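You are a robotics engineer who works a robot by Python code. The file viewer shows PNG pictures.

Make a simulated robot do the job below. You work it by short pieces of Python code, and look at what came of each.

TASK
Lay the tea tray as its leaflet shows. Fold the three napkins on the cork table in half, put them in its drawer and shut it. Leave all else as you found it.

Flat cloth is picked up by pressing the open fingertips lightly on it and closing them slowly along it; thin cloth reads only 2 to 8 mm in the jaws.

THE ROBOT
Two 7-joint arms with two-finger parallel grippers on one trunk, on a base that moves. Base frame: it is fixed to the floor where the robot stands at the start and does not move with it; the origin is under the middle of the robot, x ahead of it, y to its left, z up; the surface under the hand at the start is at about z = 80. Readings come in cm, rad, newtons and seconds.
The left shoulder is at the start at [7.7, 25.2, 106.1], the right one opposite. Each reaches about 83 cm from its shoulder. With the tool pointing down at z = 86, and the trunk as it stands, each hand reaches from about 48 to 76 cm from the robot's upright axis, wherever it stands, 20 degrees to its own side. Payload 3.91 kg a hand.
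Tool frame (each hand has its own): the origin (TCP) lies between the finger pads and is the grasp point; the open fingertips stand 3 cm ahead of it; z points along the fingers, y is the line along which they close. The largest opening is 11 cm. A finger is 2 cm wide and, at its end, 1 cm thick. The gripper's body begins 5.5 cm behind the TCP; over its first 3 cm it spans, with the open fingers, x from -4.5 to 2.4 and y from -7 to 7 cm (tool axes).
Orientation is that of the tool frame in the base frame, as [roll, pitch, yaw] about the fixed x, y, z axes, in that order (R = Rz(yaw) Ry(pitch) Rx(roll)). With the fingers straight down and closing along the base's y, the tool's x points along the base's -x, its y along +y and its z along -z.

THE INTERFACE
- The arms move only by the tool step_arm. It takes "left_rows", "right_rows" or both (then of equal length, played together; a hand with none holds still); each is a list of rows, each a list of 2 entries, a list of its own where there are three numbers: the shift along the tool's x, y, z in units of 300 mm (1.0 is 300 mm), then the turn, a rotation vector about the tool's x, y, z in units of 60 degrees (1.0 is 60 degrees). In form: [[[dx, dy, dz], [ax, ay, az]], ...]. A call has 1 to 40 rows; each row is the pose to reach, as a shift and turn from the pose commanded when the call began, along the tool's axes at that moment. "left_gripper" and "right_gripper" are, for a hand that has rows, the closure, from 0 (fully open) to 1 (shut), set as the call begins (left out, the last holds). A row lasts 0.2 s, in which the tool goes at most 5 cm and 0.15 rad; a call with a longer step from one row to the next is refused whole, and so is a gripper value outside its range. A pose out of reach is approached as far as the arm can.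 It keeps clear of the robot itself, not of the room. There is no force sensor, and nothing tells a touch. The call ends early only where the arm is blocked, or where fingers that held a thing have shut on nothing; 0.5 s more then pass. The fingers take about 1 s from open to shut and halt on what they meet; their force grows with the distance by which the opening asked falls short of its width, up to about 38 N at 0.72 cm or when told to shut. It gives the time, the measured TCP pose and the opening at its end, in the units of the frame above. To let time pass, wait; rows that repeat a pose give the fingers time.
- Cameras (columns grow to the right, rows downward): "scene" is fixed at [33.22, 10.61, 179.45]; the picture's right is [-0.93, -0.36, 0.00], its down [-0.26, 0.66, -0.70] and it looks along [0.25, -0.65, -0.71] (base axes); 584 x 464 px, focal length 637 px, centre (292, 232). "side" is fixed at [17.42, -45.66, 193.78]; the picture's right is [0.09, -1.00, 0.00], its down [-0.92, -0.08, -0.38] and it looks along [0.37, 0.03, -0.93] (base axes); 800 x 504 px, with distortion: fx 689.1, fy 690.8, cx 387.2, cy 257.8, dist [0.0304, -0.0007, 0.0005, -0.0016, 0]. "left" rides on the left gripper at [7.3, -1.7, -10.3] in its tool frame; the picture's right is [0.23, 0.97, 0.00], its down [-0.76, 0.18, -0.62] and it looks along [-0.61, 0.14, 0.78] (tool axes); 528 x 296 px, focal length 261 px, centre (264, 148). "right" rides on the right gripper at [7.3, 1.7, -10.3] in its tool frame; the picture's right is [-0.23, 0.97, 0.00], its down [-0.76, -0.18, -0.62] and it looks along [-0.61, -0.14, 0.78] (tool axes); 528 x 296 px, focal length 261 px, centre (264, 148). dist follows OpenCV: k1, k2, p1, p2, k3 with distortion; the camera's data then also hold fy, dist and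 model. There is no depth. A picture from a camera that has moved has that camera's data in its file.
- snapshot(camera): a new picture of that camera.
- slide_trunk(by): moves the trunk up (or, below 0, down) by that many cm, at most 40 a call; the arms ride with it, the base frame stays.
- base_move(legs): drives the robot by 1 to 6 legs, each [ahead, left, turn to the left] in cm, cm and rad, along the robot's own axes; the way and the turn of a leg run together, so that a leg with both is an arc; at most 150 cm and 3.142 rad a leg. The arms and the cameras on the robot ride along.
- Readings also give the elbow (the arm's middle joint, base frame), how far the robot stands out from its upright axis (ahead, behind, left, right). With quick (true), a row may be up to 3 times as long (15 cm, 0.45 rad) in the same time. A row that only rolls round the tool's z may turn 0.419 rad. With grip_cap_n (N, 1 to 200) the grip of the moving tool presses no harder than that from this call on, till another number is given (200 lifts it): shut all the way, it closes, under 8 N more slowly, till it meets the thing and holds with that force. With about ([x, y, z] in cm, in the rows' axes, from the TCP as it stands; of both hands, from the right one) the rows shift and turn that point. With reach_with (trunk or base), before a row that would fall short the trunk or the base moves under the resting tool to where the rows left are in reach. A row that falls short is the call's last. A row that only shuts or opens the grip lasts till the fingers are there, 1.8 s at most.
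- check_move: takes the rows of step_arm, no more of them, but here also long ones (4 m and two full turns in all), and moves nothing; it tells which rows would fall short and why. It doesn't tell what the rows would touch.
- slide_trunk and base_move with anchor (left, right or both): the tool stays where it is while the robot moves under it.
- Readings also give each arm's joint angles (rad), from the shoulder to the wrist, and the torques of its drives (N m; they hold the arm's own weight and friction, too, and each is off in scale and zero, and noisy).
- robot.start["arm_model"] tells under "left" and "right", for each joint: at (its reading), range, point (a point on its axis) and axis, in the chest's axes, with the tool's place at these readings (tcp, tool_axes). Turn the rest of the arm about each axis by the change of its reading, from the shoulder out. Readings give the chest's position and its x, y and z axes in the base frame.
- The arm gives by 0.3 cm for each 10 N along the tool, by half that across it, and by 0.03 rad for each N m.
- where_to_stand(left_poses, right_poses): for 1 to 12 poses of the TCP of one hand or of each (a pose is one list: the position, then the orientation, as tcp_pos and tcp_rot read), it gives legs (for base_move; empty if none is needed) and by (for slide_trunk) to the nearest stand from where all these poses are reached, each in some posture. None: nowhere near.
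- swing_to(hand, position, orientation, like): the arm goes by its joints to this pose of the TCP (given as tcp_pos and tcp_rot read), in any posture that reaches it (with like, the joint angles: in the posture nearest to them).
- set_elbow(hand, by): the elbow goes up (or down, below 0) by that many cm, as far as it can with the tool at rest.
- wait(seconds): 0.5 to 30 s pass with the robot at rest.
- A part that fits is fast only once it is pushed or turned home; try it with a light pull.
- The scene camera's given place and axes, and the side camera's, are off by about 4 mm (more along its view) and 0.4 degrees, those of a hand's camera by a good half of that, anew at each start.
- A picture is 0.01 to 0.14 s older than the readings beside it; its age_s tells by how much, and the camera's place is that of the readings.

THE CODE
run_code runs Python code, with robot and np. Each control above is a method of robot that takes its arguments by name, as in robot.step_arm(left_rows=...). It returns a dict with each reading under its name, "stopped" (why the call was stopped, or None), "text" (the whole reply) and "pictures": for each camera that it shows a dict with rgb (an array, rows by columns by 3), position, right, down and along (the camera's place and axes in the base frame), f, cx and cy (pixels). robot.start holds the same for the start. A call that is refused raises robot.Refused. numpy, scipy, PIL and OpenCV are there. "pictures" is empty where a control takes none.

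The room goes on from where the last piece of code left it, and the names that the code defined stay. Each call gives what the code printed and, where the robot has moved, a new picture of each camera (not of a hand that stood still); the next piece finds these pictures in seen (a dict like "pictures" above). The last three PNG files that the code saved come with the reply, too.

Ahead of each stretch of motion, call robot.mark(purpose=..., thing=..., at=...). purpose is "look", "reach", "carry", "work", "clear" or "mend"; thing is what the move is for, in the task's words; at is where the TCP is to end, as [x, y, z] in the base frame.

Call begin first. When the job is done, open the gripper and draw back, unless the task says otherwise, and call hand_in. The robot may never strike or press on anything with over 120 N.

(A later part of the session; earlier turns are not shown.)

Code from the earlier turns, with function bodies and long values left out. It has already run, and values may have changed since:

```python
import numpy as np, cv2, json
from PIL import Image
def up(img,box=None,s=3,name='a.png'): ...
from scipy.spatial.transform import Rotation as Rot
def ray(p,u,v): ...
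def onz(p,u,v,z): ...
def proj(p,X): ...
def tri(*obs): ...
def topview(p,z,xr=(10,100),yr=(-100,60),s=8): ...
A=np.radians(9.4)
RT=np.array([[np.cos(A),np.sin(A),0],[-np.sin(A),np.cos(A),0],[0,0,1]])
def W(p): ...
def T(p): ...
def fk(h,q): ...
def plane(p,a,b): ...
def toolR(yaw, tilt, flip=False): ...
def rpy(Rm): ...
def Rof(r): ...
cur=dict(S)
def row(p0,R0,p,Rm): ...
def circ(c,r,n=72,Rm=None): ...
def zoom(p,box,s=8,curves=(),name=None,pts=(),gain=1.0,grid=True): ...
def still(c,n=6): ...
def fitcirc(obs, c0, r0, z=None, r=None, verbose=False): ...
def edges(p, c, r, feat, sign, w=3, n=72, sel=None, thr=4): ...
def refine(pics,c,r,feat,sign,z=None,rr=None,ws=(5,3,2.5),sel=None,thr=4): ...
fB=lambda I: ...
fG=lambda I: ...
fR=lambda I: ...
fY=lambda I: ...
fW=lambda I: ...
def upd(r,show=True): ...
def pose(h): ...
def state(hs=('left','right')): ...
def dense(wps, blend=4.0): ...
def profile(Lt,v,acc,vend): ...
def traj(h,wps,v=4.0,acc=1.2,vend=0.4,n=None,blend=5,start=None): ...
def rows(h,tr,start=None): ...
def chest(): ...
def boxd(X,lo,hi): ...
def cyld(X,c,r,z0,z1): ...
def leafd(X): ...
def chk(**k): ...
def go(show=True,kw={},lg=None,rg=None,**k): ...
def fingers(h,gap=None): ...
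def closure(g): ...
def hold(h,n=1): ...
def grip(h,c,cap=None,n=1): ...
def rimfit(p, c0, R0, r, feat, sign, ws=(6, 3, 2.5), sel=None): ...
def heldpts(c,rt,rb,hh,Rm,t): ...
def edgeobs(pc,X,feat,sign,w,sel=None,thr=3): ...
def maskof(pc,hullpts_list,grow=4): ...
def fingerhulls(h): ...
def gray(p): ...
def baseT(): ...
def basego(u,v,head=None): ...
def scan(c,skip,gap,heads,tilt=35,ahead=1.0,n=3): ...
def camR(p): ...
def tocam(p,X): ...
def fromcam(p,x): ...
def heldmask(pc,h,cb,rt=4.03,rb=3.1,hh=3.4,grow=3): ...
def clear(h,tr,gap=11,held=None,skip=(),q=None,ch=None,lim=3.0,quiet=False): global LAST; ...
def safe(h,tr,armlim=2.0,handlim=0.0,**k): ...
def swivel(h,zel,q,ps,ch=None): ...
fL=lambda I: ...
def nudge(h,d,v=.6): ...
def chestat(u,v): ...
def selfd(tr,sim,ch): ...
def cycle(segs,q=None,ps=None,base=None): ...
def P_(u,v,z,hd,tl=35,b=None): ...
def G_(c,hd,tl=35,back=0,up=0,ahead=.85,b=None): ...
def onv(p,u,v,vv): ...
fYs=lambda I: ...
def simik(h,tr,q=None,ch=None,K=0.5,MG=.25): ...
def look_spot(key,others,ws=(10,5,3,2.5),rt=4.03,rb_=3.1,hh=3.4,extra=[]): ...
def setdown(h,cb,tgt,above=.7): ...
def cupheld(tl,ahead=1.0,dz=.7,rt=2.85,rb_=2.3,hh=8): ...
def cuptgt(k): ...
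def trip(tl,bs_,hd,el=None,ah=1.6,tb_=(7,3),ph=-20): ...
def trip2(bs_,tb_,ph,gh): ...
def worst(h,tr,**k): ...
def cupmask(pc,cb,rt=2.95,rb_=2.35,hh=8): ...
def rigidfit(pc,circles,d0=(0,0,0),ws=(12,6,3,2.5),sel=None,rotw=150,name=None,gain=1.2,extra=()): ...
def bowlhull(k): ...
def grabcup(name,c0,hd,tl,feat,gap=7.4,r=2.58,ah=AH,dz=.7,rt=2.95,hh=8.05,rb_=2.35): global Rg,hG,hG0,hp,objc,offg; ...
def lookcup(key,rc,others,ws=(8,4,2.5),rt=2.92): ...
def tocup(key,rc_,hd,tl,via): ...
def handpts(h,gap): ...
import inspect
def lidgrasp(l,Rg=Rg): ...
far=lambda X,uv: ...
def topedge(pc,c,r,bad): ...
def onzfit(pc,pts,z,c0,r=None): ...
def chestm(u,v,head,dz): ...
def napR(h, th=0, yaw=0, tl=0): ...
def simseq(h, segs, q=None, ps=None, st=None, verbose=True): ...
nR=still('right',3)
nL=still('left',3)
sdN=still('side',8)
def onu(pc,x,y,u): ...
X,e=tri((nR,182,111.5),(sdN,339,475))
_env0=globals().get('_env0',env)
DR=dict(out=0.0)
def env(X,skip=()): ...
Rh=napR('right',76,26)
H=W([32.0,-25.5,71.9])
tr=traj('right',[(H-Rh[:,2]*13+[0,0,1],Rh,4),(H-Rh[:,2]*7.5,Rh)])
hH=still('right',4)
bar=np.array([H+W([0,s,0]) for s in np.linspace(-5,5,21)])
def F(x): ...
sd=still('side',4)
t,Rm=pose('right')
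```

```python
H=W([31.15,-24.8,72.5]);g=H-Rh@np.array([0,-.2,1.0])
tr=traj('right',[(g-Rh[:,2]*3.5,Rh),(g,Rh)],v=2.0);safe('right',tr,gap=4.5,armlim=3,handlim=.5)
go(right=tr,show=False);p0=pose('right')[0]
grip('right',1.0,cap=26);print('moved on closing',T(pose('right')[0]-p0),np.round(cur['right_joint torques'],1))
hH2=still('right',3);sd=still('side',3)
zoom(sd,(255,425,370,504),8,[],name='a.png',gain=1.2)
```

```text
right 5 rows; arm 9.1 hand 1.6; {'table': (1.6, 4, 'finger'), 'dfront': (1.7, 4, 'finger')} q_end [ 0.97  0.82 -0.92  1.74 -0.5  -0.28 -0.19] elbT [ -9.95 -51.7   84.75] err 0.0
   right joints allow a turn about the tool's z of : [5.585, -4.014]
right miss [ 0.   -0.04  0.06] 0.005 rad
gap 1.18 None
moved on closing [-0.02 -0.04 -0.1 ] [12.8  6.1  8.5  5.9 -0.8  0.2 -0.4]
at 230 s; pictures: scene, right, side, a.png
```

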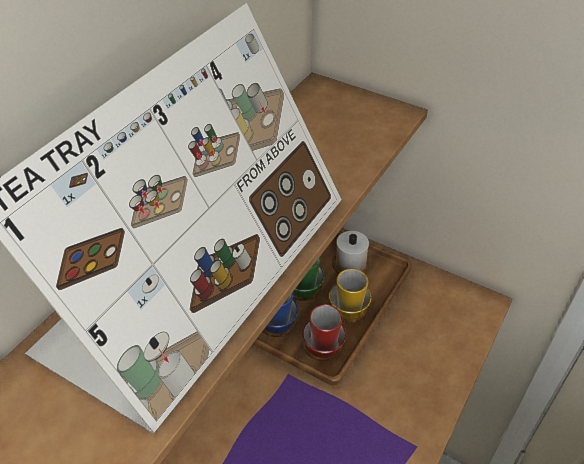

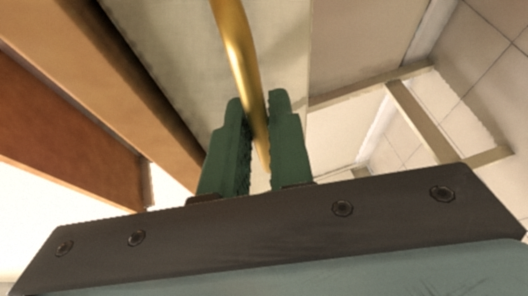

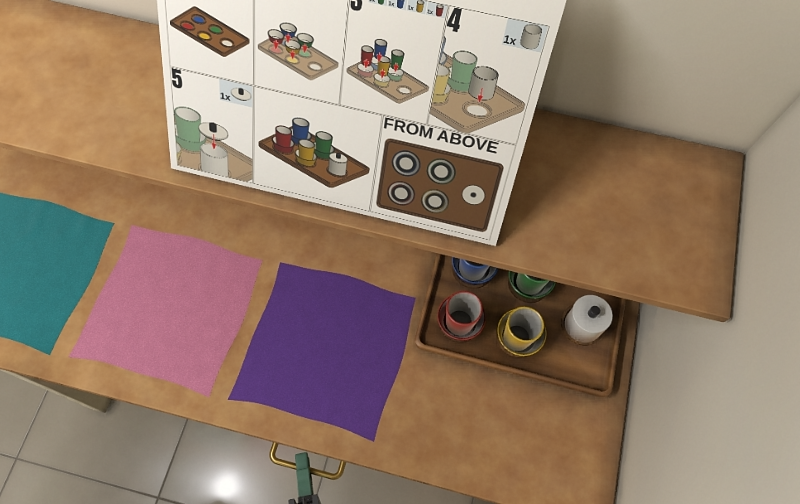

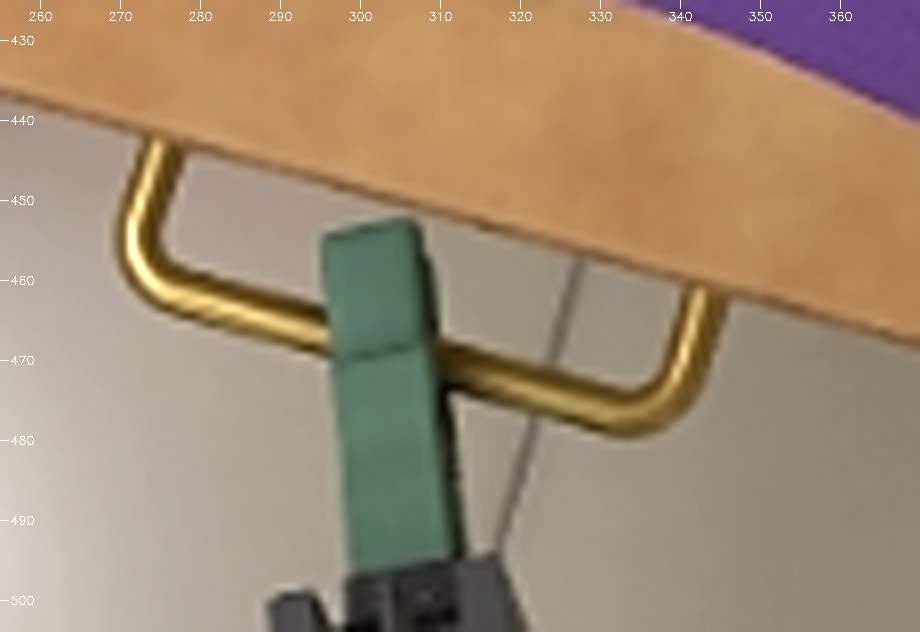

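```python
pD0,RD=pose('right')
def force(h,tq,tq0):
    q=np.array(cur[h+'_joint angles']);t_,Rt,pts,ax=fk(h,q);J=np.cross(ax,t_-pts)/100;cp,cR=chest()
    return T(cR@np.linalg.lstsq(J,np.array(tq)-tq0,rcond=None)[0])
tr=traj('right',[(pD0+W([-20,0,0]),RD)],v=1.6,acc=.25,vend=.3);safe('right',tr,gap=1.2,skip=('dfront',),armlim=3,handlim=.5)
robot.mark(purpose='work',thing='drawer',at=(pD0+W([-26,0,0])).tolist())
r=go(right=tr);print(r['stopped'],np.round(cur['right_joint torques'],1))
DR['out']=float(T(pD0-pose('right')[0])[0])
hH3=still('right',3);nL=still('left',3)
Image.fromarray(cv2.resize(np.vstack([nL['rgb'],hH3['rgb']]),None,fx=2,fy=2,interpolation=cv2.INTER_CUBIC)).save('b.png')
```

```text
right 18 rows; arm 9.8 hand 3.5; {} q_end [ 0.2   0.95 -0.57  2.24 -0.99 -0.41  0.  ] elbT [-26.28 -55.17  86.17] err 0.0
   right joints allow a turn about the tool's z of : [5.585, -3.316]
right miss [ 0.5  -0.09  0.23] 0.017 rad
right T [ 10.72 -25.42  72.74] tilt 76.9 yaw(y-axis) 111.2 gap 1.15 q [ 0.23  0.95 -0.59  2.24 -1.   -0.43  0.03] elbowT [-25.83 -55.27  86.1 ]
baseT [-29.23  -3.9 ] headT -0.2 chestT [-23.09  -3.91 107.55] bow 32.1 [-32.8, 18.6] [51.0, 31.0, 60.0, 59.0] t 234.3
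None [-1.3  8.2  0.8  5.9 -0.4  1.  -0.5]
at 234 s; pictures: scene, right, side, b.png
```

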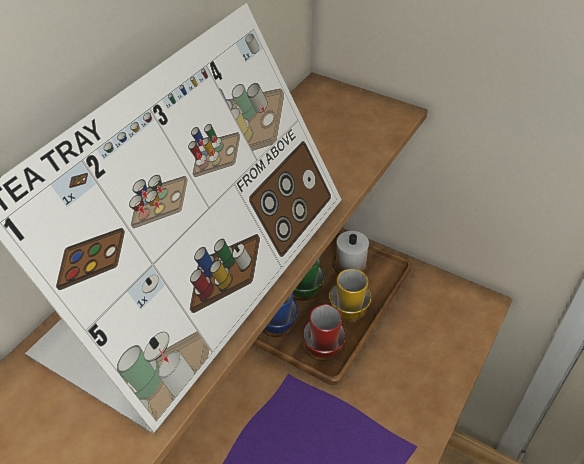

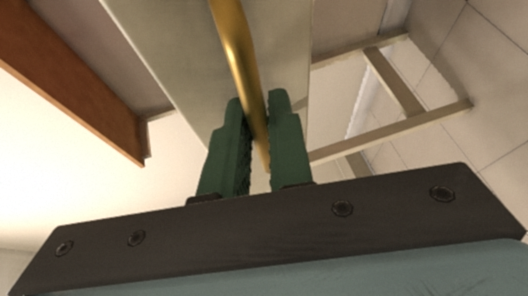

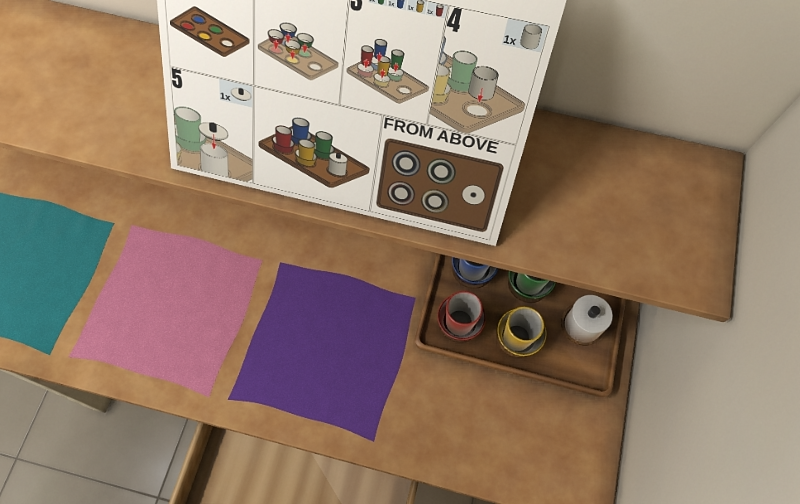

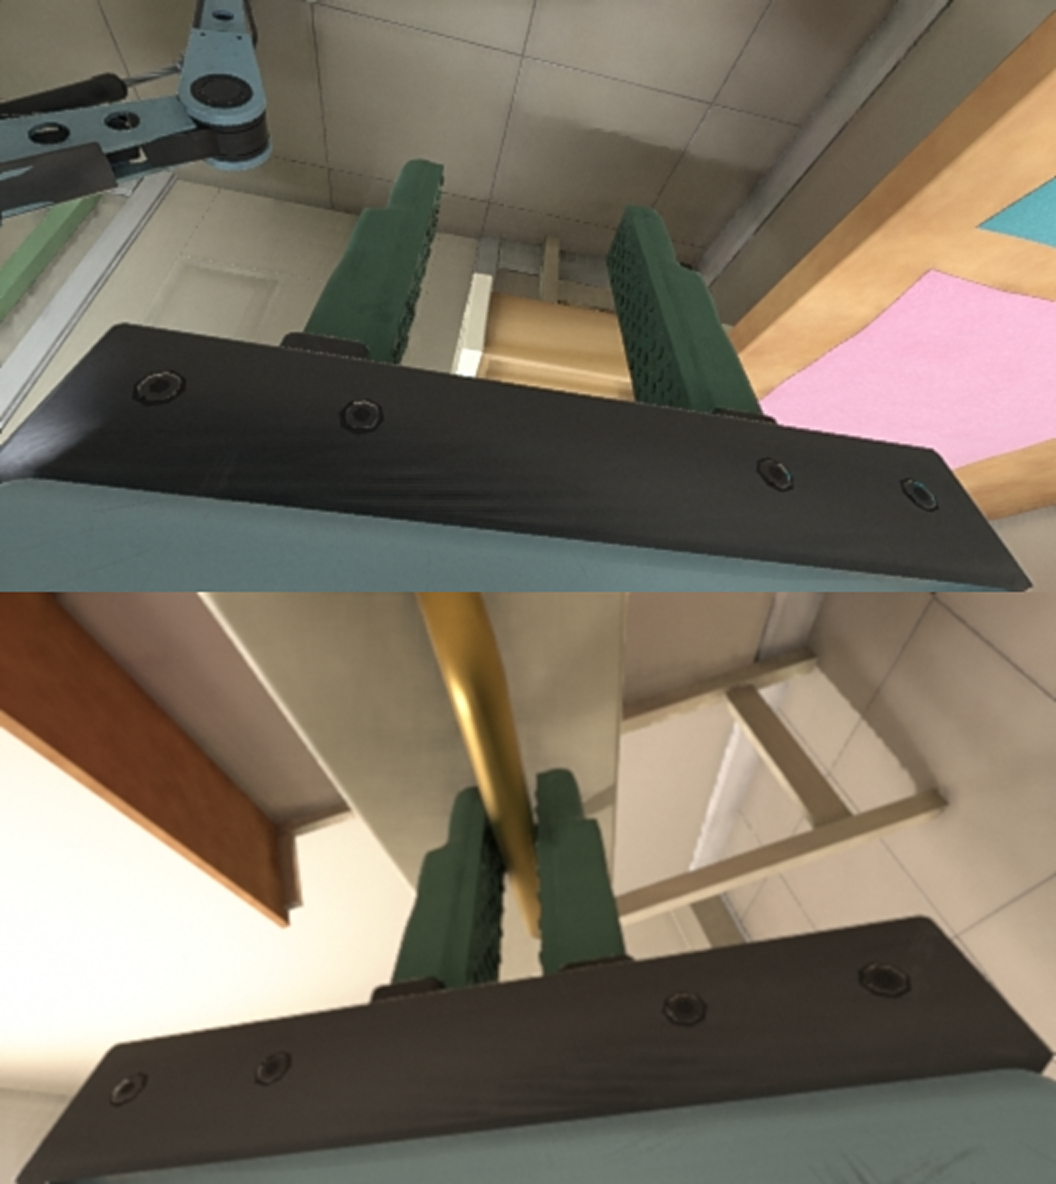

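```python
def pullto(d):
    tr=traj('right',[(pD0+W([-d,0,0]),RD)],v=.9,acc=.3,vend=.35)
    # rows count from the commanded pose, which leads the measured one by the lag
    st=(pD0+W([-DR['cmd'],0,0]),RD);tr=traj('right',[(pD0+W([-d,0,0]),RD)],v=.9,acc=.3,vend=.35,start=st)
    r=upd(robot.step_arm(right_rows=rows('right',tr,start=st)));DR['cmd']=d
    DR['out']=float(T(pD0-pose('right')[0])[0]);print('cmd',d,'out',DR['out'],r['stopped'],np.round(cur['right_joint torques'],1),cur['right_finger_gap']);return r
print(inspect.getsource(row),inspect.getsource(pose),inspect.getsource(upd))
sd=still('side',6);zoom(sd,(150,400,450,504),4,[],name='a.png',gain=1.2)
DR['cmd']=20
```

```text
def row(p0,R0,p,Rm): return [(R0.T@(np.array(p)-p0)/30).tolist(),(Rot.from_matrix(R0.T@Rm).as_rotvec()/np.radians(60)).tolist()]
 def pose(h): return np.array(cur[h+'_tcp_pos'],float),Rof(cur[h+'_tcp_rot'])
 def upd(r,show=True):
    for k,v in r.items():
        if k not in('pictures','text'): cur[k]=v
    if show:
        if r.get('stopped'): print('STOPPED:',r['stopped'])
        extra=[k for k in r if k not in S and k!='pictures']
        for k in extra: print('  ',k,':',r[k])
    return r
at 234 s; pictures: a.png
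```

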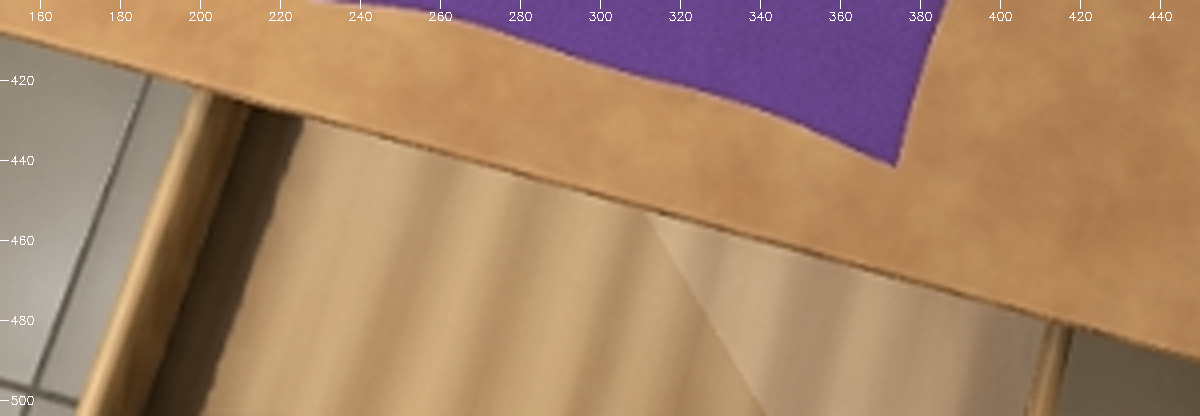

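```python
for z in[76,69.3]: print(z,[T(onz(sd,*p,z)) for p in [(198.5,422),(169,504),(203.5,423.5),(174,504),(212.5,425),(187,504),(412.5,480),(406.5,504),(418.5,481),(413,504)]])
tr=traj('right',[(pD0+W([-28,0,0]),RD)]);clear('right',tr,gap=1.2,skip=('dfront','dfloor'));chk(right=tr)
r=pullto(23.5)
if r['stopped'] is None and DR['cmd']-DR['out']<.85:
    r=pullto(27)
state(('right',))
hH4=still('right',3);nL=still('left',3)
Image.fromarray(cv2.resize(np.vstack([nL['rgb'],hH4['rgb']]),None,fx=2,fy=2,interpolation=cv2.INTER_CUBIC)).save('b.png')
```

```text
76 [array([34.38, -7.07, 76.  ]), array([21.16, -7.08, 76.  ]), array([34.36, -7.96, 76.  ]), array([21.35, -7.85, 76.  ]), array([34.49, -9.5 , 76.  ]), array([21.86, -9.85, 76.  ]), array([ 34.3 , -43.97,  76.  ]), array([ 30.52, -43.9 ,  76.  ]), array([ 34.4 , -44.95,  76.  ]), array([ 30.78, -44.92,  76.  ])]
69.3 [array([34.94, -5.07, 69.3 ]), array([20.96, -5.08, 69.3 ]), array([34.91, -6.01, 69.3 ]), array([21.17, -5.89, 69.3 ]), array([35.06, -7.64, 69.3 ]), array([21.7 , -8.01, 69.3 ]), array([ 34.85, -44.07,  69.3 ]), array([ 30.85, -44.  ,  69.3 ]), array([ 34.95, -45.11,  69.3 ]), array([ 31.13, -45.07,  69.3 ])]
right 6 rows; arm 14.4 hand 17.7; {} q_end [-0.12  0.97 -0.49  2.34 -1.37 -0.47  0.24] elbT [-31.84 -55.75  89.24] err 0.0
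check: every row is in reach
   right joints allow a turn about the tool's z of : [5.76, -3.316]
cmd 23.5 out 23.029091293620418 None [-2.4  7.6  0.1  6.  -0.5  0.8 -0.6] 1.15
   right joints allow a turn about the tool's z of : [5.76, -3.316]
cmd 27 out 26.481498384310658 None [-4.8  7.3 -1.4  4.8 -0.4  1.4 -0.5] 1.15
right T [  3.73 -25.42  72.83] tilt 76.9 yaw(y-axis) 111.4 gap 1.15 q [-0.04  0.99 -0.53  2.33 -1.32 -0.49  0.22] elbowT [-30.48 -56.03  88.92]
baseT [-29.22  -3.91] headT -0.2 chestT [-23.09  -3.91 107.6 ] bow 32.1 [-32.8, 18.6] [51.0, 31.0, 60.0, 60.0] t 237.6
at 238 s; pictures: scene, right, side, b.png
```

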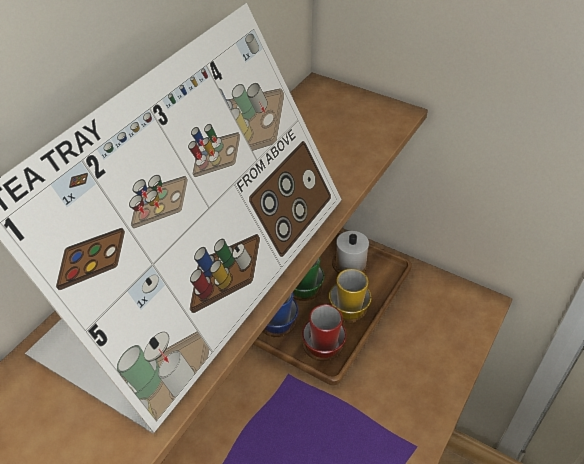

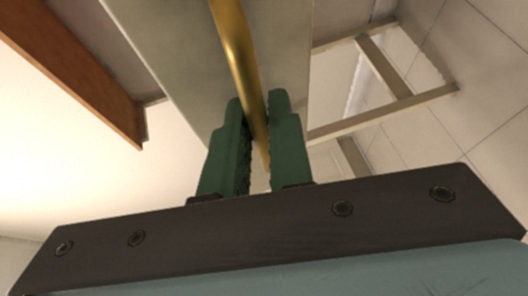

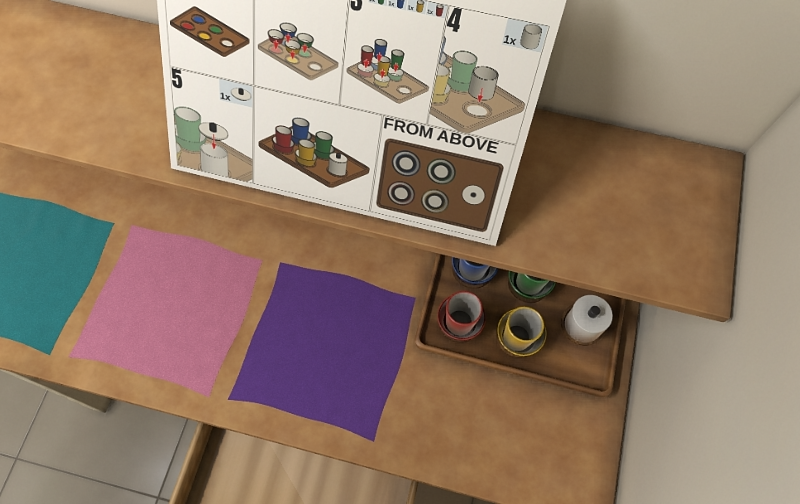

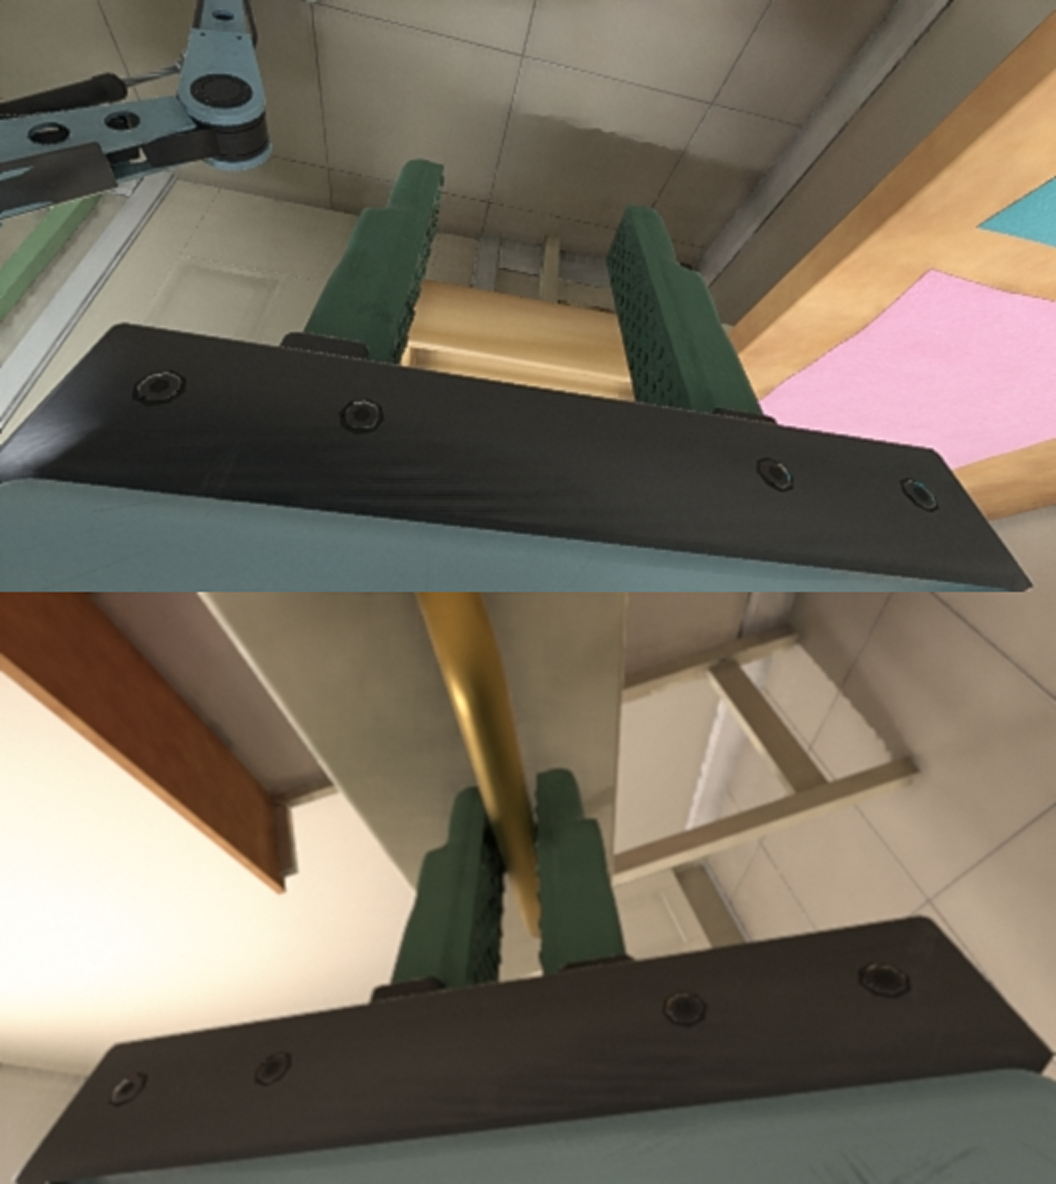

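```python
DR.update(floor=69.7,vl=-7.9,vr=-43.9)
def env(X,skip=()):
    o=_env0(X,('table',)+tuple(skip));d=DR['out']
    o['table']=boxd(X,[34.2,-75.3,76.6],[82,47.5,79.8])
    o['dfront']=boxd(X,[35.4-d,-48,67.8],[38.6-d,-3.6,77.1]);o['handle']=boxd(X,[31-d,-32,71.8],[36-d,-19,73.1])
    o['dfloor']=boxd(X,[36-d,-45,68],[75,-7,69.7])
    o['dsideL']=boxd(X,[36-d,-7.9,68],[75,-6.9,76.2]);o['dsideR']=boxd(X,[36-d,-45,68],[75,-43.9,76.2])
    return {k:v for k,v in o.items() if k not in skip}
t,Rm=pose('right')
B1=(-15,-13,-10,0)
def rel(st,x,y,z): 
    a=np.radians(st[2]);return W([st[0]+x*np.cos(a)-y*np.sin(a),st[1]+x*np.sin(a)+y*np.cos(a),z])
B0=(-29.22,-3.91,-.2,0)
for mid in[(W([6,-24,82]),napR('right',50,15),6),(W([9,-22,84]),napR('right',45,5),6),(W([12,-22,86]),napR('right',50,10,10),6)]:
    upR=[(t-Rm[:,2]*4.2,Rm,1.5),(t-Rm[:,2]*4.2+[0,0,6],napR('right',68,22),3),mid,(rel(B0,52,-12,92),napR('right',0,10))]
    q,ps=simseq('right',[('up',upR,dict(gap=4.5,skip=('handle',))),('base',B1),('hover',[(W([51,-34.4,87]),napR('right'))],dict(gap=5)),('pinch',[(W([51,-34.4,82.6]),napR('right'))],dict(gap=5)),
      ('lift',[(W([47,-34.4,96]),napR('right'))],dict(gap=0)),('lay',[(W([37,-34.4,84]),napR('right',20))],dict(gap=0)),('over',[(W([31,-36,90]),napR('right',0))],dict(gap=0)),('in',[(W([31,-36,85]),napR('right',0)),(W([19,-36,73.5]),napR('right',20))],dict(gap=0))])
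upL=[(rel(B0,52,12,92),napR('left',0,10))]
q,ps=simseq('left',[('up',upL,dict(gap=5)),('base',B1),('hover',[(W([51,-14.4,87]),napR('left'))],dict(gap=5)),('pinch',[(W([51,-14.4,82.6]),napR('left'))],dict(gap=5)),
      ('lift',[(W([47,-14.4,96]),napR('left'))],dict(gap=0)),('lay',[(W([37,-14.4,84]),napR('left',20))],dict(gap=0)),('over',[(W([31,-16,90]),napR('left',0))],dict(gap=0)),('in',[(W([31,-16,85]),napR('left',0)),(W([19,-16,73.5]),napR('left',20))],dict(gap=0))])
```

```text
up       n16 arm 8.9 hand 2.1 self 0.2 err 15.7 J4 1.73..2.51 J6 -1.93..-0.50 [ 2.16  0.53 -1.47  1.73  1.61 -1.68 -0.55] [  8.8  -43.42 107.58]
  base (-15, -13, -10, 0) hand at [ 33.91 -34.02  91.6 ]
  hover    n8 arm 5.3 hand 4.3 self 13.9 err 0.0 J4 0.59..1.68 J6 -1.58..-1.54 [ 2.15  0.03 -1.65  0.59  1.65 -1.54 -1.19] [ 21.38 -43.06 106.57]
  pinch    n4 arm 6.1 hand -0.1 self 21.3 err 0.0 J4 0.56..0.59 J6 -1.53..-1.48 [ 2.09  0.02 -1.66  0.56  1.62 -1.48 -1.2 ] [ 21.37 -42.65 104.24]
  lift     n7 arm 4.0 hand 0.9 self 15.1 err 0.0 J4 0.62..0.95 J6 -1.63..-1.49 [ 2.34  0.2  -1.69  0.95  1.78 -1.63 -1.  ] [ 19.63 -48.46 112.61]
  lay      n8 arm 6.2 hand 1.1 self 14.9 err 0.0 J4 1.04..1.87 J6 -1.58..-1.18 [ 2.27  0.57 -1.87  1.87  1.28 -1.18 -0.36] [ 14.38 -59.67 109.25]
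  over     n7 arm 9.3 hand 1.6 self 13.6 err 0.0 J4 1.86..1.88 J6 -1.44..-1.20 [ 2.38  0.62 -1.79  1.86  1.74 -1.44 -0.53] [ 12.89 -60.76 112.42]
  in       n9 arm 2.9 hand -0.4 self 4.1 err 0.0 J4 1.87..2.41 J6 -1.43..-1.21 [ 2.06  0.77 -2.1   2.41  0.72 -1.25  0.11] [  9.67 -64.53 102.8 ]
  up       n17 arm 8.0 hand 2.3 self -1.6 err 16.2 J4 1.73..2.51 J6 -2.01..-0.50 [ 2.17  0.53 -1.49  1.73  1.62 -1.66 -0.55] [  8.77 -43.45 107.98]
  base (-15, -13, -10, 0) hand at [ 33.91 -34.02  91.6 ]
  hover    n8 arm 5.3 hand 4.3 self 13.9 err 0.0 J4 0.59..1.68 J6 -1.57..-1.54 [ 2.16  0.03 -1.65  0.59  1.65 -1.54 -1.19] [ 21.38 -43.06 106.58]
  pinch    n4 arm 6.1 hand -0.1 self 21.3 err 0.0 J4 0.56..0.59 J6 -1.53..-1.48 [ 2.09  0.02 -1.67  0.56  1.63 -1.48 -1.2 ] [ 21.37 -42.65 104.25]
  lift     n7 arm 4.0 hand 0.9 self 15.1 err 0.0 J4 0.62..0.95 J6 -1.63..-1.49 [ 2.34  0.2  -1.69  0.95  1.78 -1.63 -1.  ] [ 19.62 -48.46 112.62]
  lay      n8 arm 6.2 hand 1.1 self 14.9 err 0.0 J4 1.04..1.87 J6 -1.58..-1.18 [ 2.27  0.57 -1.87  1.87  1.28 -1.18 -0.36] [ 14.39 -59.66 109.27]
  over     n7 arm 9.3 hand 1.6 self 13.6 err 0.0 J4 1.86..1.88 J6 -1.44..-1.20 [ 2.38  0.62 -1.79  1.86  1.74 -1.44 -0.54] [ 12.89 -60.76 112.44]
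  in       n9 arm 2.9 hand -0.4 self 4.1 err 0.0 J4 1.87..2.41 J6 -1.43..-1.21 [ 2.06  0.77 -2.1   2.41  0.72 -1.25  0.11] [  9.68 -64.52 102.82]
  up       n17 arm 9.2 hand 2.3 self 1.5 err 14.1 J4 1.73..2.51 J6 -1.81..-0.50 [ 2.17  0.53 -1.49  1.73  1.62 -1.67 -0.55] [  8.77 -43.45 107.93]
  base (-15, -13, -10, 0) hand at [ 33.91 -34.02  91.6 ]
  hover    n8 arm 5.3 hand 4.3 self 13.9 err 0.0 J4 0.59..1.68 J6 -1.57..-1.54 [ 2.16  0.03 -1.65  0.59  1.65 -1.54 -1.19] [ 21.38 -43.06 106.58]
  pinch    n4 arm 6.1 hand -0.1 self 21.3 err 0.0 J4 0.56..0.59 J6 -1.53..-1.48 [ 2.09  0.02 -1.67  0.56  1.63 -1.48 -1.2 ] [ 21.37 -42.65 104.25]
  lift     n7 arm 4.0 hand 0.9 self 15.1 err 0.0 J4 0.62..0.95 J6 -1.63..-1.49 [ 2.34  0.2  -1.69  0.95  1.78 -1.63 -1.  ] [ 19.62 -48.46 112.62]
  lay      n8 arm 6.2 hand 1.1 self 14.9 err 0.0 J4 1.04..1.87 J6 -1.58..-1.18 [ 2.27  0.57 -1.87  1.87  1.28 -1.18 -0.36] [ 14.39 -59.66 109.27]
  over     n7 arm 9.3 hand 1.6 self 13.6 err 0.0 J4 1.86..1.88 J6 -1.44..-1.20 [ 2.38  0.62 -1.79  1.86  1.74 -1.44 -0.53] [ 12.89 -60.76 112.43]
  in       n9 arm 2.9 hand -0.4 self 4.1 err 0.0 J4 1.87..2.41 J6 -1.43..-1.21 [ 2.06  0.77 -2.1   2.41  0.72 -1.25  0.11] [  9.68 -64.52 102.81]
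  up       n8 arm 21.3 hand 12.1 self 13.6 err 0.0 J4 1.72..2.04 J6 -1.72..-1.63 [ 2.21  0.52 -1.54  1.72  1.65 -1.63 -0.2 ] [  8.8   35.34 108.97]
  base (-15, -13, -10, 0) hand at [ 38.18 -10.41  91.6 ]
  hover    n8 arm 5.3 hand 4.3 self 13.7 err 0.0 J4 0.96..1.68 J6 -1.57..-1.53 [ 2.17  0.2  -1.66  0.96  1.65 -1.53 -0.64] [ 30.29   8.47 107.13]
  pinch    n4 arm 6.1 hand -0.1 self 20.3 err 0.0 J4 0.95..0.96 J6 -1.51..-1.46 [ 2.11  0.2  -1.68  0.95  1.62 -1.46 -0.64] [ 30.26   8.25 104.87]
  lift     n7 arm 4.0 hand 0.9 self 13.5 err 0.0 J4 0.98..1.18 J6 -1.61..-1.47 [ 2.36  0.28 -1.68  1.18  1.79 -1.61 -0.5 ] [ 29.63  11.05 113.09]
  lay      n8 arm 6.2 hand 1.1 self 12.9 err 0.0 J4 1.24..1.91 J6 -1.58..-1.32 [ 2.31  0.4  -1.9   1.91  1.28 -1.32  0.17] [ 29.72  15.19 110.64]
  over     n7 arm 10.7 hand 1.6 self 9.8 err 0.0 J4 1.86..1.91 J6 -1.44..-1.33 [ 2.35  0.38 -1.73  1.86  1.74 -1.44  0.05] [ 29.5   14.65 112.44]
  in       n9 arm 2.9 hand -0.4 self 0.6 err 0.0 J4 1.86..2.21 J6 -1.43..-1.31 [ 2.12  0.12 -2.09  2.21  0.98 -1.43  0.84] [ 30.     5.99 104.13]
at 238 s; pictures: none, as the robot has not moved
```

```python
import time
cp,cR=chest();sh=cp+cR@np.array([2,-25.2,0])
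t,Rm=pose('right');endR=(rel(B0,52,-12,92),napR('right',0,10))
hp0=handpts('right',4.5)
def mk(x):
    return [(t-Rm[:,2]*3.6,Rm,1.2),(W(x[0:3]),napR('right',x[3],x[4],x[5]),5),(W(x[6:9]),napR('right',x[9],x[10],x[11]),6),endR]
def cost(x,verb=False):
    Pp,Rr,c=dense([(t,Rm)]+mk(x),5);idx=np.searchsorted(c,np.linspace(4,c[-1]-.01,26));Rs=Rr[idx].as_matrix();P=Pp[idx]
    w=P-19*Rs[:,:,2];d=np.linalg.norm(w-sh,axis=1)
    X=(P[:,None,:]+np.einsum('nij,kj->nki',Rs,hp0[::3,:3])).reshape(-1,3);X2=(P[:,None,:]+np.einsum('nij,kj->nki',Rs,hp0[-5:,:3])).reshape(-1,3);r2=np.tile(hp0[-5:,3],len(P))
    cl=99
    for lo,hi in[([35.4-27.5,-48,60],[80,-3,77.5]),([31-27.5,-32,71.5],[20,-18,73.4])]:
        cl=min(cl,boxd(X@RT,lo,hi).min()+(.8 if hi[2]<75 else 0),(boxd(X2@RT,lo,hi)-r2).min())
    Y=(X2-cp)@Rot.from_euler('z',-A).as_matrix();sf=(boxd(Y,[-15,-18,-30],[16,18,12])-r2).min()
    if verb: print('len %.1f dmin %.1f cl %.1f self %.1f'%(c[-1],d.min(),cl,sf))
    return c[-1]+30*max(0,28.3-d.min())+30*max(0,2.0-cl)+20*max(0,3-sf)
from scipy.optimize import minimize
best=None;t0=time.time()
for x0 in [np.array([0,-29,82,72,55,0,12,-27,85,50,45,10.]),np.array([1,-33,81,75,40,0,13,-30,85,55,25,10.])]:
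    x=x0.copy();f=cost(x);sg=np.array([1.5,1.5,1.5,5,5,5]*2);rng=np.random.default_rng(0)
    for it in range(500):
        y=x+sg*rng.normal(size=12)*(rng.random(12)<.4)*(1 if it<300 else .4);g_=cost(y)
        if g_<f:x,f=y,g_
    print(np.round(x,1),f);cost(x,True)
    if best is None or f<best[0]:best=(f,x)
print(time.time()-t0)
upR=mk(best[1]);simseq('right',[('up',upR,dict(gap=4.5))]);tr=traj('right',upR);s=clear('right',tr,gap=4.5)
for x in s: print(x[0],T(x[1]),round(x[2],1))
chk(right=tr)
```

```text
[  0.1 -38.4  79.   65.6  38.1   4.3  13.  -37.   87.8  39.8  32.6  10.7] 57.90799840706973
len 57.9 dmin 28.4 cl 2.2 self 4.8
[  0.4 -38.8  82.9  70.7  32.4  16.8  16.1 -34.1  84.8  41.5  26.9   9.7] 61.37783949125533
len 61.4 dmin 28.3 cl 2.1 self 4.8
11.984904766082764
  up       n19 arm 7.1 hand 1.4 self 3.1 err 27.7 J4 2.12..2.42 J6 -1.10..-0.12 [ 0.01  2.57  0.01  2.12 -1.94 -0.29  3.  ] [ -4.3  -47.19 128.84]
right 19 rows; arm 7.1 hand 1.4; {'dfront': (2.4, 0, 'finger'), 'handle': (1.4, 0, 'finger')} q_end [ 0.01  2.57  0.01  2.12 -1.94 -0.29  3.  ] elbT [ -4.3  -47.19 128.84] err 27.7
[-0.09  1.01 -0.51  2.34 -1.37 -0.5   0.27] [-30.79 -56.45  89.79] 0.0
[-0.18  1.06 -0.47  2.37 -1.47 -0.54  0.37] [-31.22 -57.49  91.9 ] 0.0
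[-0.32  1.28 -0.36  2.4  -1.51 -0.6   0.54] [-27.68 -60.7   97.65] 0.0
[-0.5   1.8  -0.35  2.41 -1.52 -0.96  0.81] [-14.23 -61.74 107.29] 0.0
[-0.35  2.1  -0.59  2.4  -1.58 -1.1   1.04] [ -7.72 -58.7  113.92] 0.0
[-0.19  2.27 -0.68  2.4  -1.6  -1.02  1.24] [ -6.12 -55.82 119.58] 0.0
[-0.01  2.35 -0.65  2.42 -1.58 -0.8   1.42] [ -7.48 -54.05 123.89] 0.0
[ 0.15  2.37 -0.56  2.4  -1.62 -0.52  1.66] [ -9.9  -53.45 126.34] 0.0
[ 0.21  2.39 -0.4   2.36 -1.79 -0.28  2.02] [-10.64 -52.72 127.61] 0.0
[ 0.16  2.51 -0.25  2.33 -1.93 -0.2   2.39] [ -8.5  -49.45 129.71] 0.0
[ 0.12  2.57 -0.11  2.31 -2.19 -0.12  2.87] [ -6.82 -47.51 130.33] 1.8
[ 0.08  2.57 -0.05  2.28 -2.15 -0.16  3.  ] [ -5.81 -47.34 129.81] 7.1
[ 0.06  2.57 -0.02  2.24 -2.05 -0.22  3.  ] [ -5.28 -47.28 129.5 ] 12.0
[ 0.04  2.57 -0.    2.2  -2.   -0.26  3.  ] [ -4.99 -47.24 129.32] 16.4
[ 0.03  2.57  0.01  2.17 -1.98 -0.28  3.  ] [ -4.78 -47.21 129.19] 20.1
[ 0.03  2.57  0.01  2.15 -1.96 -0.29  3.  ] [ -4.61 -47.2  129.08] 23.1
[ 0.02  2.57  0.01  2.13 -1.95 -0.29  3.  ] [ -4.47 -47.2  128.97] 25.4
[ 0.02  2.57  0.01  2.12 -1.94 -0.29  3.  ] [ -4.36 -47.19 128.89] 26.9
[ 0.01  2.57  0.01  2.12 -1.94 -0.29  3.  ] [ -4.3  -47.19 128.84] 27.7
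check: right hand would fall short: row 18, 19 (row 18: joint 2 at its end (1 is at the shoulder); short by 0.9 cm and 0.035 rad; another posture of the arm reaches the last pose; with reach_with the robot looks for a place from which the rows are in reach)
at 238 s; pictures: scene, side
```

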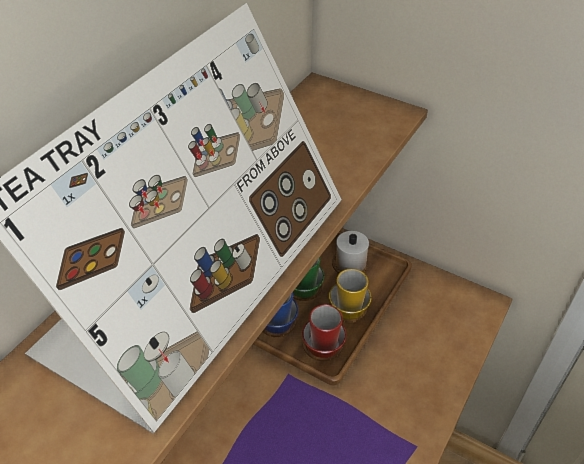

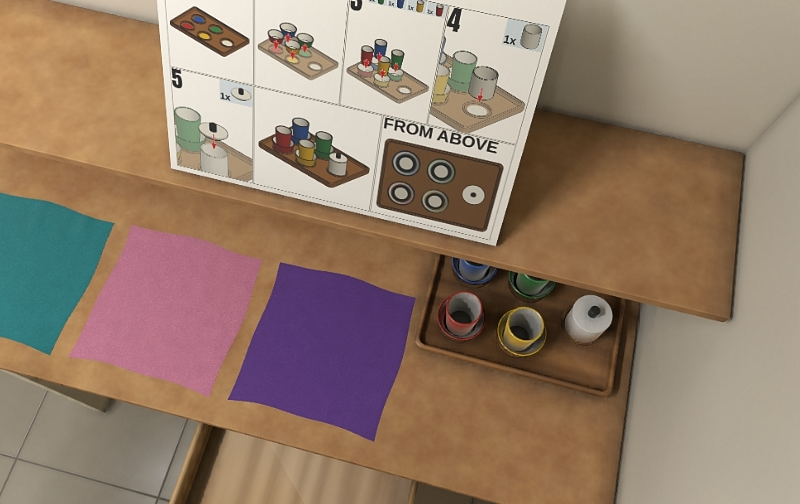

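```python
def byw(w,Rr): return W(w)+19*Rr[:,2]
for (w1,th1,y1),(w2,th2,y2) in [(([-13,-35,80],96,24),([0,-29,87],84,18)),(([-12.5,-35,80.3],98,24),([2,-28,88],80,18)),(([-13,-34,80],96,20),([2,-26,88],75,15))]:
    R1=napR('right',th1,y1);R2=napR('right',th2,y2)
    upR=[(t-Rm[:,2]*4.0,Rm,1.0),(byw(w1,R1),R1,3),(byw(w2,R2),R2,6),endR]
    print(T(upR[1][0]),T(upR[2][0]))
    simseq('right',[('up',upR,dict(gap=4.5))]);tr=traj('right',upR,v=4.4);s=clear('right',tr,gap=4.5);chk(right=tr)
for x in s: print(x[0],T(x[1]),round(x[2],1))
```

```text
[  4.26 -27.31  81.99] [ 17.97 -23.16  85.01]
  up       n23 arm 4.7 hand 0.5 self 3.1 err 0.0 J4 1.73..2.47 J6 -1.78..-0.50 [ 2.18  0.53 -1.5   1.73  1.63 -1.66 -0.55] [  8.75 -43.47 108.19]
right 22 rows; arm 5.0 hand 0.5; {'dfront': (1.2, 6, 'body'), 'handle': (0.5, 2, 'finger')} q_end [ 2.18  0.53 -1.5   1.73  1.63 -1.66 -0.55] elbT [  8.75 -43.47 108.2 ] err 0.0
check: every row is in reach
[  4.69 -27.35  82.94] [ 19.8  -22.22  84.7 ]
  up       n23 arm 4.4 hand 0.5 self 3.1 err 0.0 J4 1.73..2.45 J6 -1.78..-0.50 [ 2.18  0.53 -1.5   1.73  1.62 -1.66 -0.55] [  8.75 -43.46 108.12]
right 22 rows; arm 4.5 hand 0.5; {'dfront': (1.3, 6, 'body'), 'handle': (0.5, 2, 'finger')} q_end [ 2.18  0.53 -1.5   1.73  1.62 -1.66 -0.55] elbT [  8.75 -43.46 108.13] err 0.0
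check: every row is in reach
[  4.76 -27.54  81.99] [ 19.73 -21.25  83.08]
  up       n22 arm 3.9 hand 0.4 self 3.0 err 0.0 J4 1.73..2.45 J6 -1.81..-0.50 [ 2.17  0.53 -1.49  1.73  1.62 -1.67 -0.55] [  8.77 -43.45 107.91]
right 21 rows; arm 4.1 hand 0.4; {'dfront': (0.6, 6, 'body'), 'handle': (0.4, 2, 'finger')} q_end [ 2.17  0.53 -1.49  1.73  1.62 -1.67 -0.55] elbT [  8.77 -43.45 107.9 ] err 0.0
check: every row is in reach
[-0.09  1.01 -0.51  2.34 -1.37 -0.5   0.27] [-30.81 -56.47  89.83] 0.0
[-0.19  1.06 -0.47  2.37 -1.48 -0.55  0.37] [-31.37 -57.44  91.9 ] 0.0
[-0.22  1.06 -0.44  2.39 -1.59 -0.6   0.46] [-31.5  -57.6   92.32] 0.0
[-0.18  1.04 -0.42  2.41 -1.67 -0.64  0.52] [-31.44 -57.22  91.54] 0.0
[-0.1   0.98 -0.4   2.43 -1.6  -0.62  0.45] [-31.14 -56.09  89.4 ] 0.0
[ 0.1   0.91 -0.45  2.45 -1.12 -0.57  0.02] [-28.56 -54.55  86.09] 0.0
[ 0.38  0.9  -0.6   2.44 -0.72 -0.71 -0.27] [-22.91 -54.09  84.4 ] 0.0
[ 0.64  0.85 -0.72  2.41 -0.4  -0.88 -0.48] [-17.24 -52.76  83.3 ] 0.0
[ 0.82  0.8  -0.77  2.4  -0.15 -1.06 -0.6 ] [-12.83 -51.48  83.23] 0.0
[ 0.95  0.76 -0.78  2.4   0.05 -1.24 -0.67] [ -9.67 -50.53  83.71] 0.0
[ 1.06  0.71 -0.78  2.39  0.23 -1.41 -0.71] [ -6.76 -49.31  84.3 ] 0.0
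[ 1.16  0.66 -0.77  2.35  0.39 -1.57 -0.73] [ -3.9  -47.8   85.05] 0.0
[ 1.28  0.62 -0.78  2.29  0.55 -1.7  -0.72] [ -1.03 -46.58  86.6 ] 0.0
[ 1.41  0.59 -0.83  2.22  0.72 -1.79 -0.67] [  1.69 -45.88  89.13] 0.0
[ 1.56  0.59 -0.92  2.12  0.9  -1.82 -0.6 ] [  4.07 -45.53  92.43] 0.0
[ 1.71  0.58 -1.03  2.02  1.08 -1.82 -0.55] [  5.94 -45.25  96.07] 0.0
[ 1.85  0.58 -1.14  1.93  1.25 -1.79 -0.53] [  7.2  -44.92  99.47] 0.0
[ 1.96  0.56 -1.25  1.85  1.38 -1.76 -0.52] [  7.98 -44.5  102.38] 0.0
[ 2.05  0.55 -1.35  1.79  1.49 -1.73 -0.53] [  8.46 -44.04 104.72] 0.0
[ 2.12  0.54 -1.42  1.75  1.56 -1.7  -0.54] [  8.7  -43.66 106.55] 0.0
[ 2.17  0.53 -1.49  1.73  1.62 -1.67 -0.55] [  8.77 -43.45 107.9 ] 0.0
at 238 s; pictures: scene, side
```

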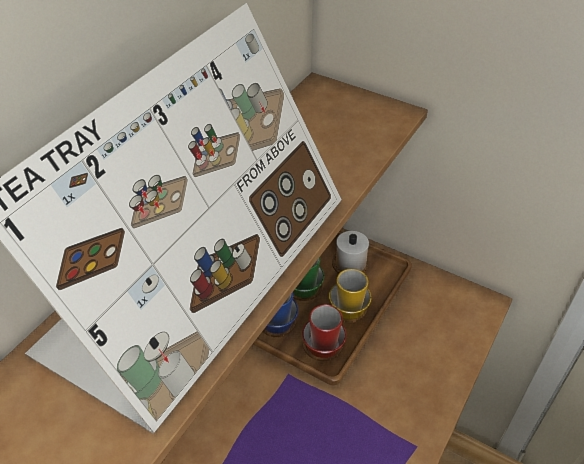

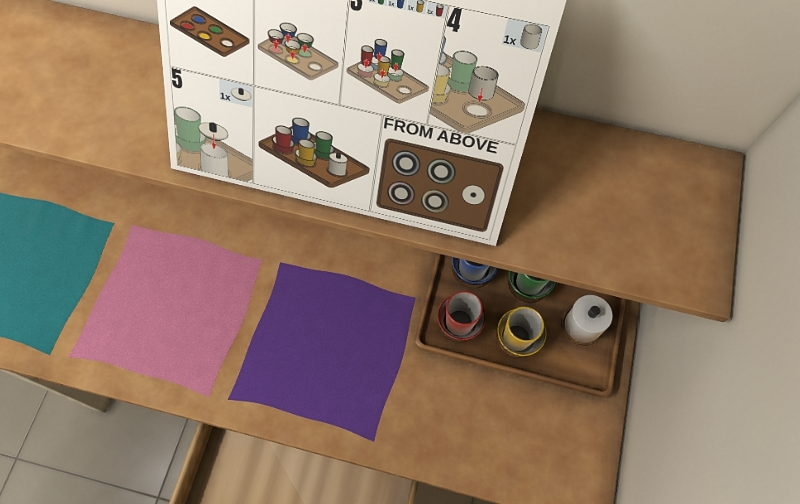

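```python
robot.mark(purpose='clear',thing='drawer',at=(t-Rm[:,2]*4.5).tolist())
grip('right',closure(5.0))
t,Rm=pose('right');print(T(t))
R1=napR('right',102,24);R2=napR('right',84,18)
upR=[(t-Rm[:,2]*4.6,Rm,1.0),(byw([-13,-35,80.3],R1),R1,3),(byw([2,-28,89],R2),R2,6),endR]
trR=traj('right',upR,v=4.4);trL=traj('left',upL,n=len(trR))
safe('right',trR,gap=5,armlim=3,handlim=1.0);safe('left',trL,gap=5,armlim=3,handlim=2);chk(right=trR,left=trL)
robot.mark(purpose='reach',thing='purple napkin',at=W([51,-34.4,82.6]).tolist())
go(right=trR,left=trL)
dR=still('right',3);dL=still('left',3)
Image.fromarray(cv2.resize(np.vstack([dL['rgb'],dR['rgb']]),None,fx=2,fy=2,interpolation=cv2.INTER_CUBIC)).save('b.png')
```

```text
gap 4.97 None
[  3.23 -25.41  72.53]
right 23 rows; arm 5.8 hand 1.4; {'dfront': (2.9, 7, 'body'), 'handle': (1.4, 0, 'finger')} q_end [ 2.18  0.53 -1.5   1.72  1.63 -1.66 -0.55] elbT [  8.71 -43.44 108.16] err 0.0
left 23 rows; arm 21.3 hand 12.1; {} q_end [ 2.27  0.52 -1.63  1.71  1.7  -1.57 -0.21] elbT [  8.59  35.31 110.69] err 0.0
check: every row is in reach
   left joints allow a turn about the tool's z of : [2.793, -3.142]
   right joints allow a turn about the tool's z of : [3.491, -2.443]
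right miss [ 0.09 -0.01 -0.17] 0.003 rad
left miss [ 0.06  0.01 -0.07] 0.007 rad
right T [ 22.83 -16.1   91.83] tilt 0.1 yaw(y-axis) 99.9 gap 4.97 q [ 1.88  0.46 -1.11  1.72  1.39 -1.94 -0.57] elbowT [  8.91 -41.49 100.2 ]
left T [22.88  7.91 91.93] tilt 0.4 yaw(y-axis) -80.2 gap 5.02 q [ 2.05  0.5  -1.34  1.71  1.52 -1.78 -0.2 ] elbowT [  9.06  34.74 104.89]
baseT [-29.23  -3.9 ] headT -0.2 chestT [-23.13  -3.9  107.59] bow 32.1 [-32.8, 18.6] [58.0, 31.0, 46.0, 45.0] t 244.1
at 244 s; pictures: scene, right, left, side, b.png
```

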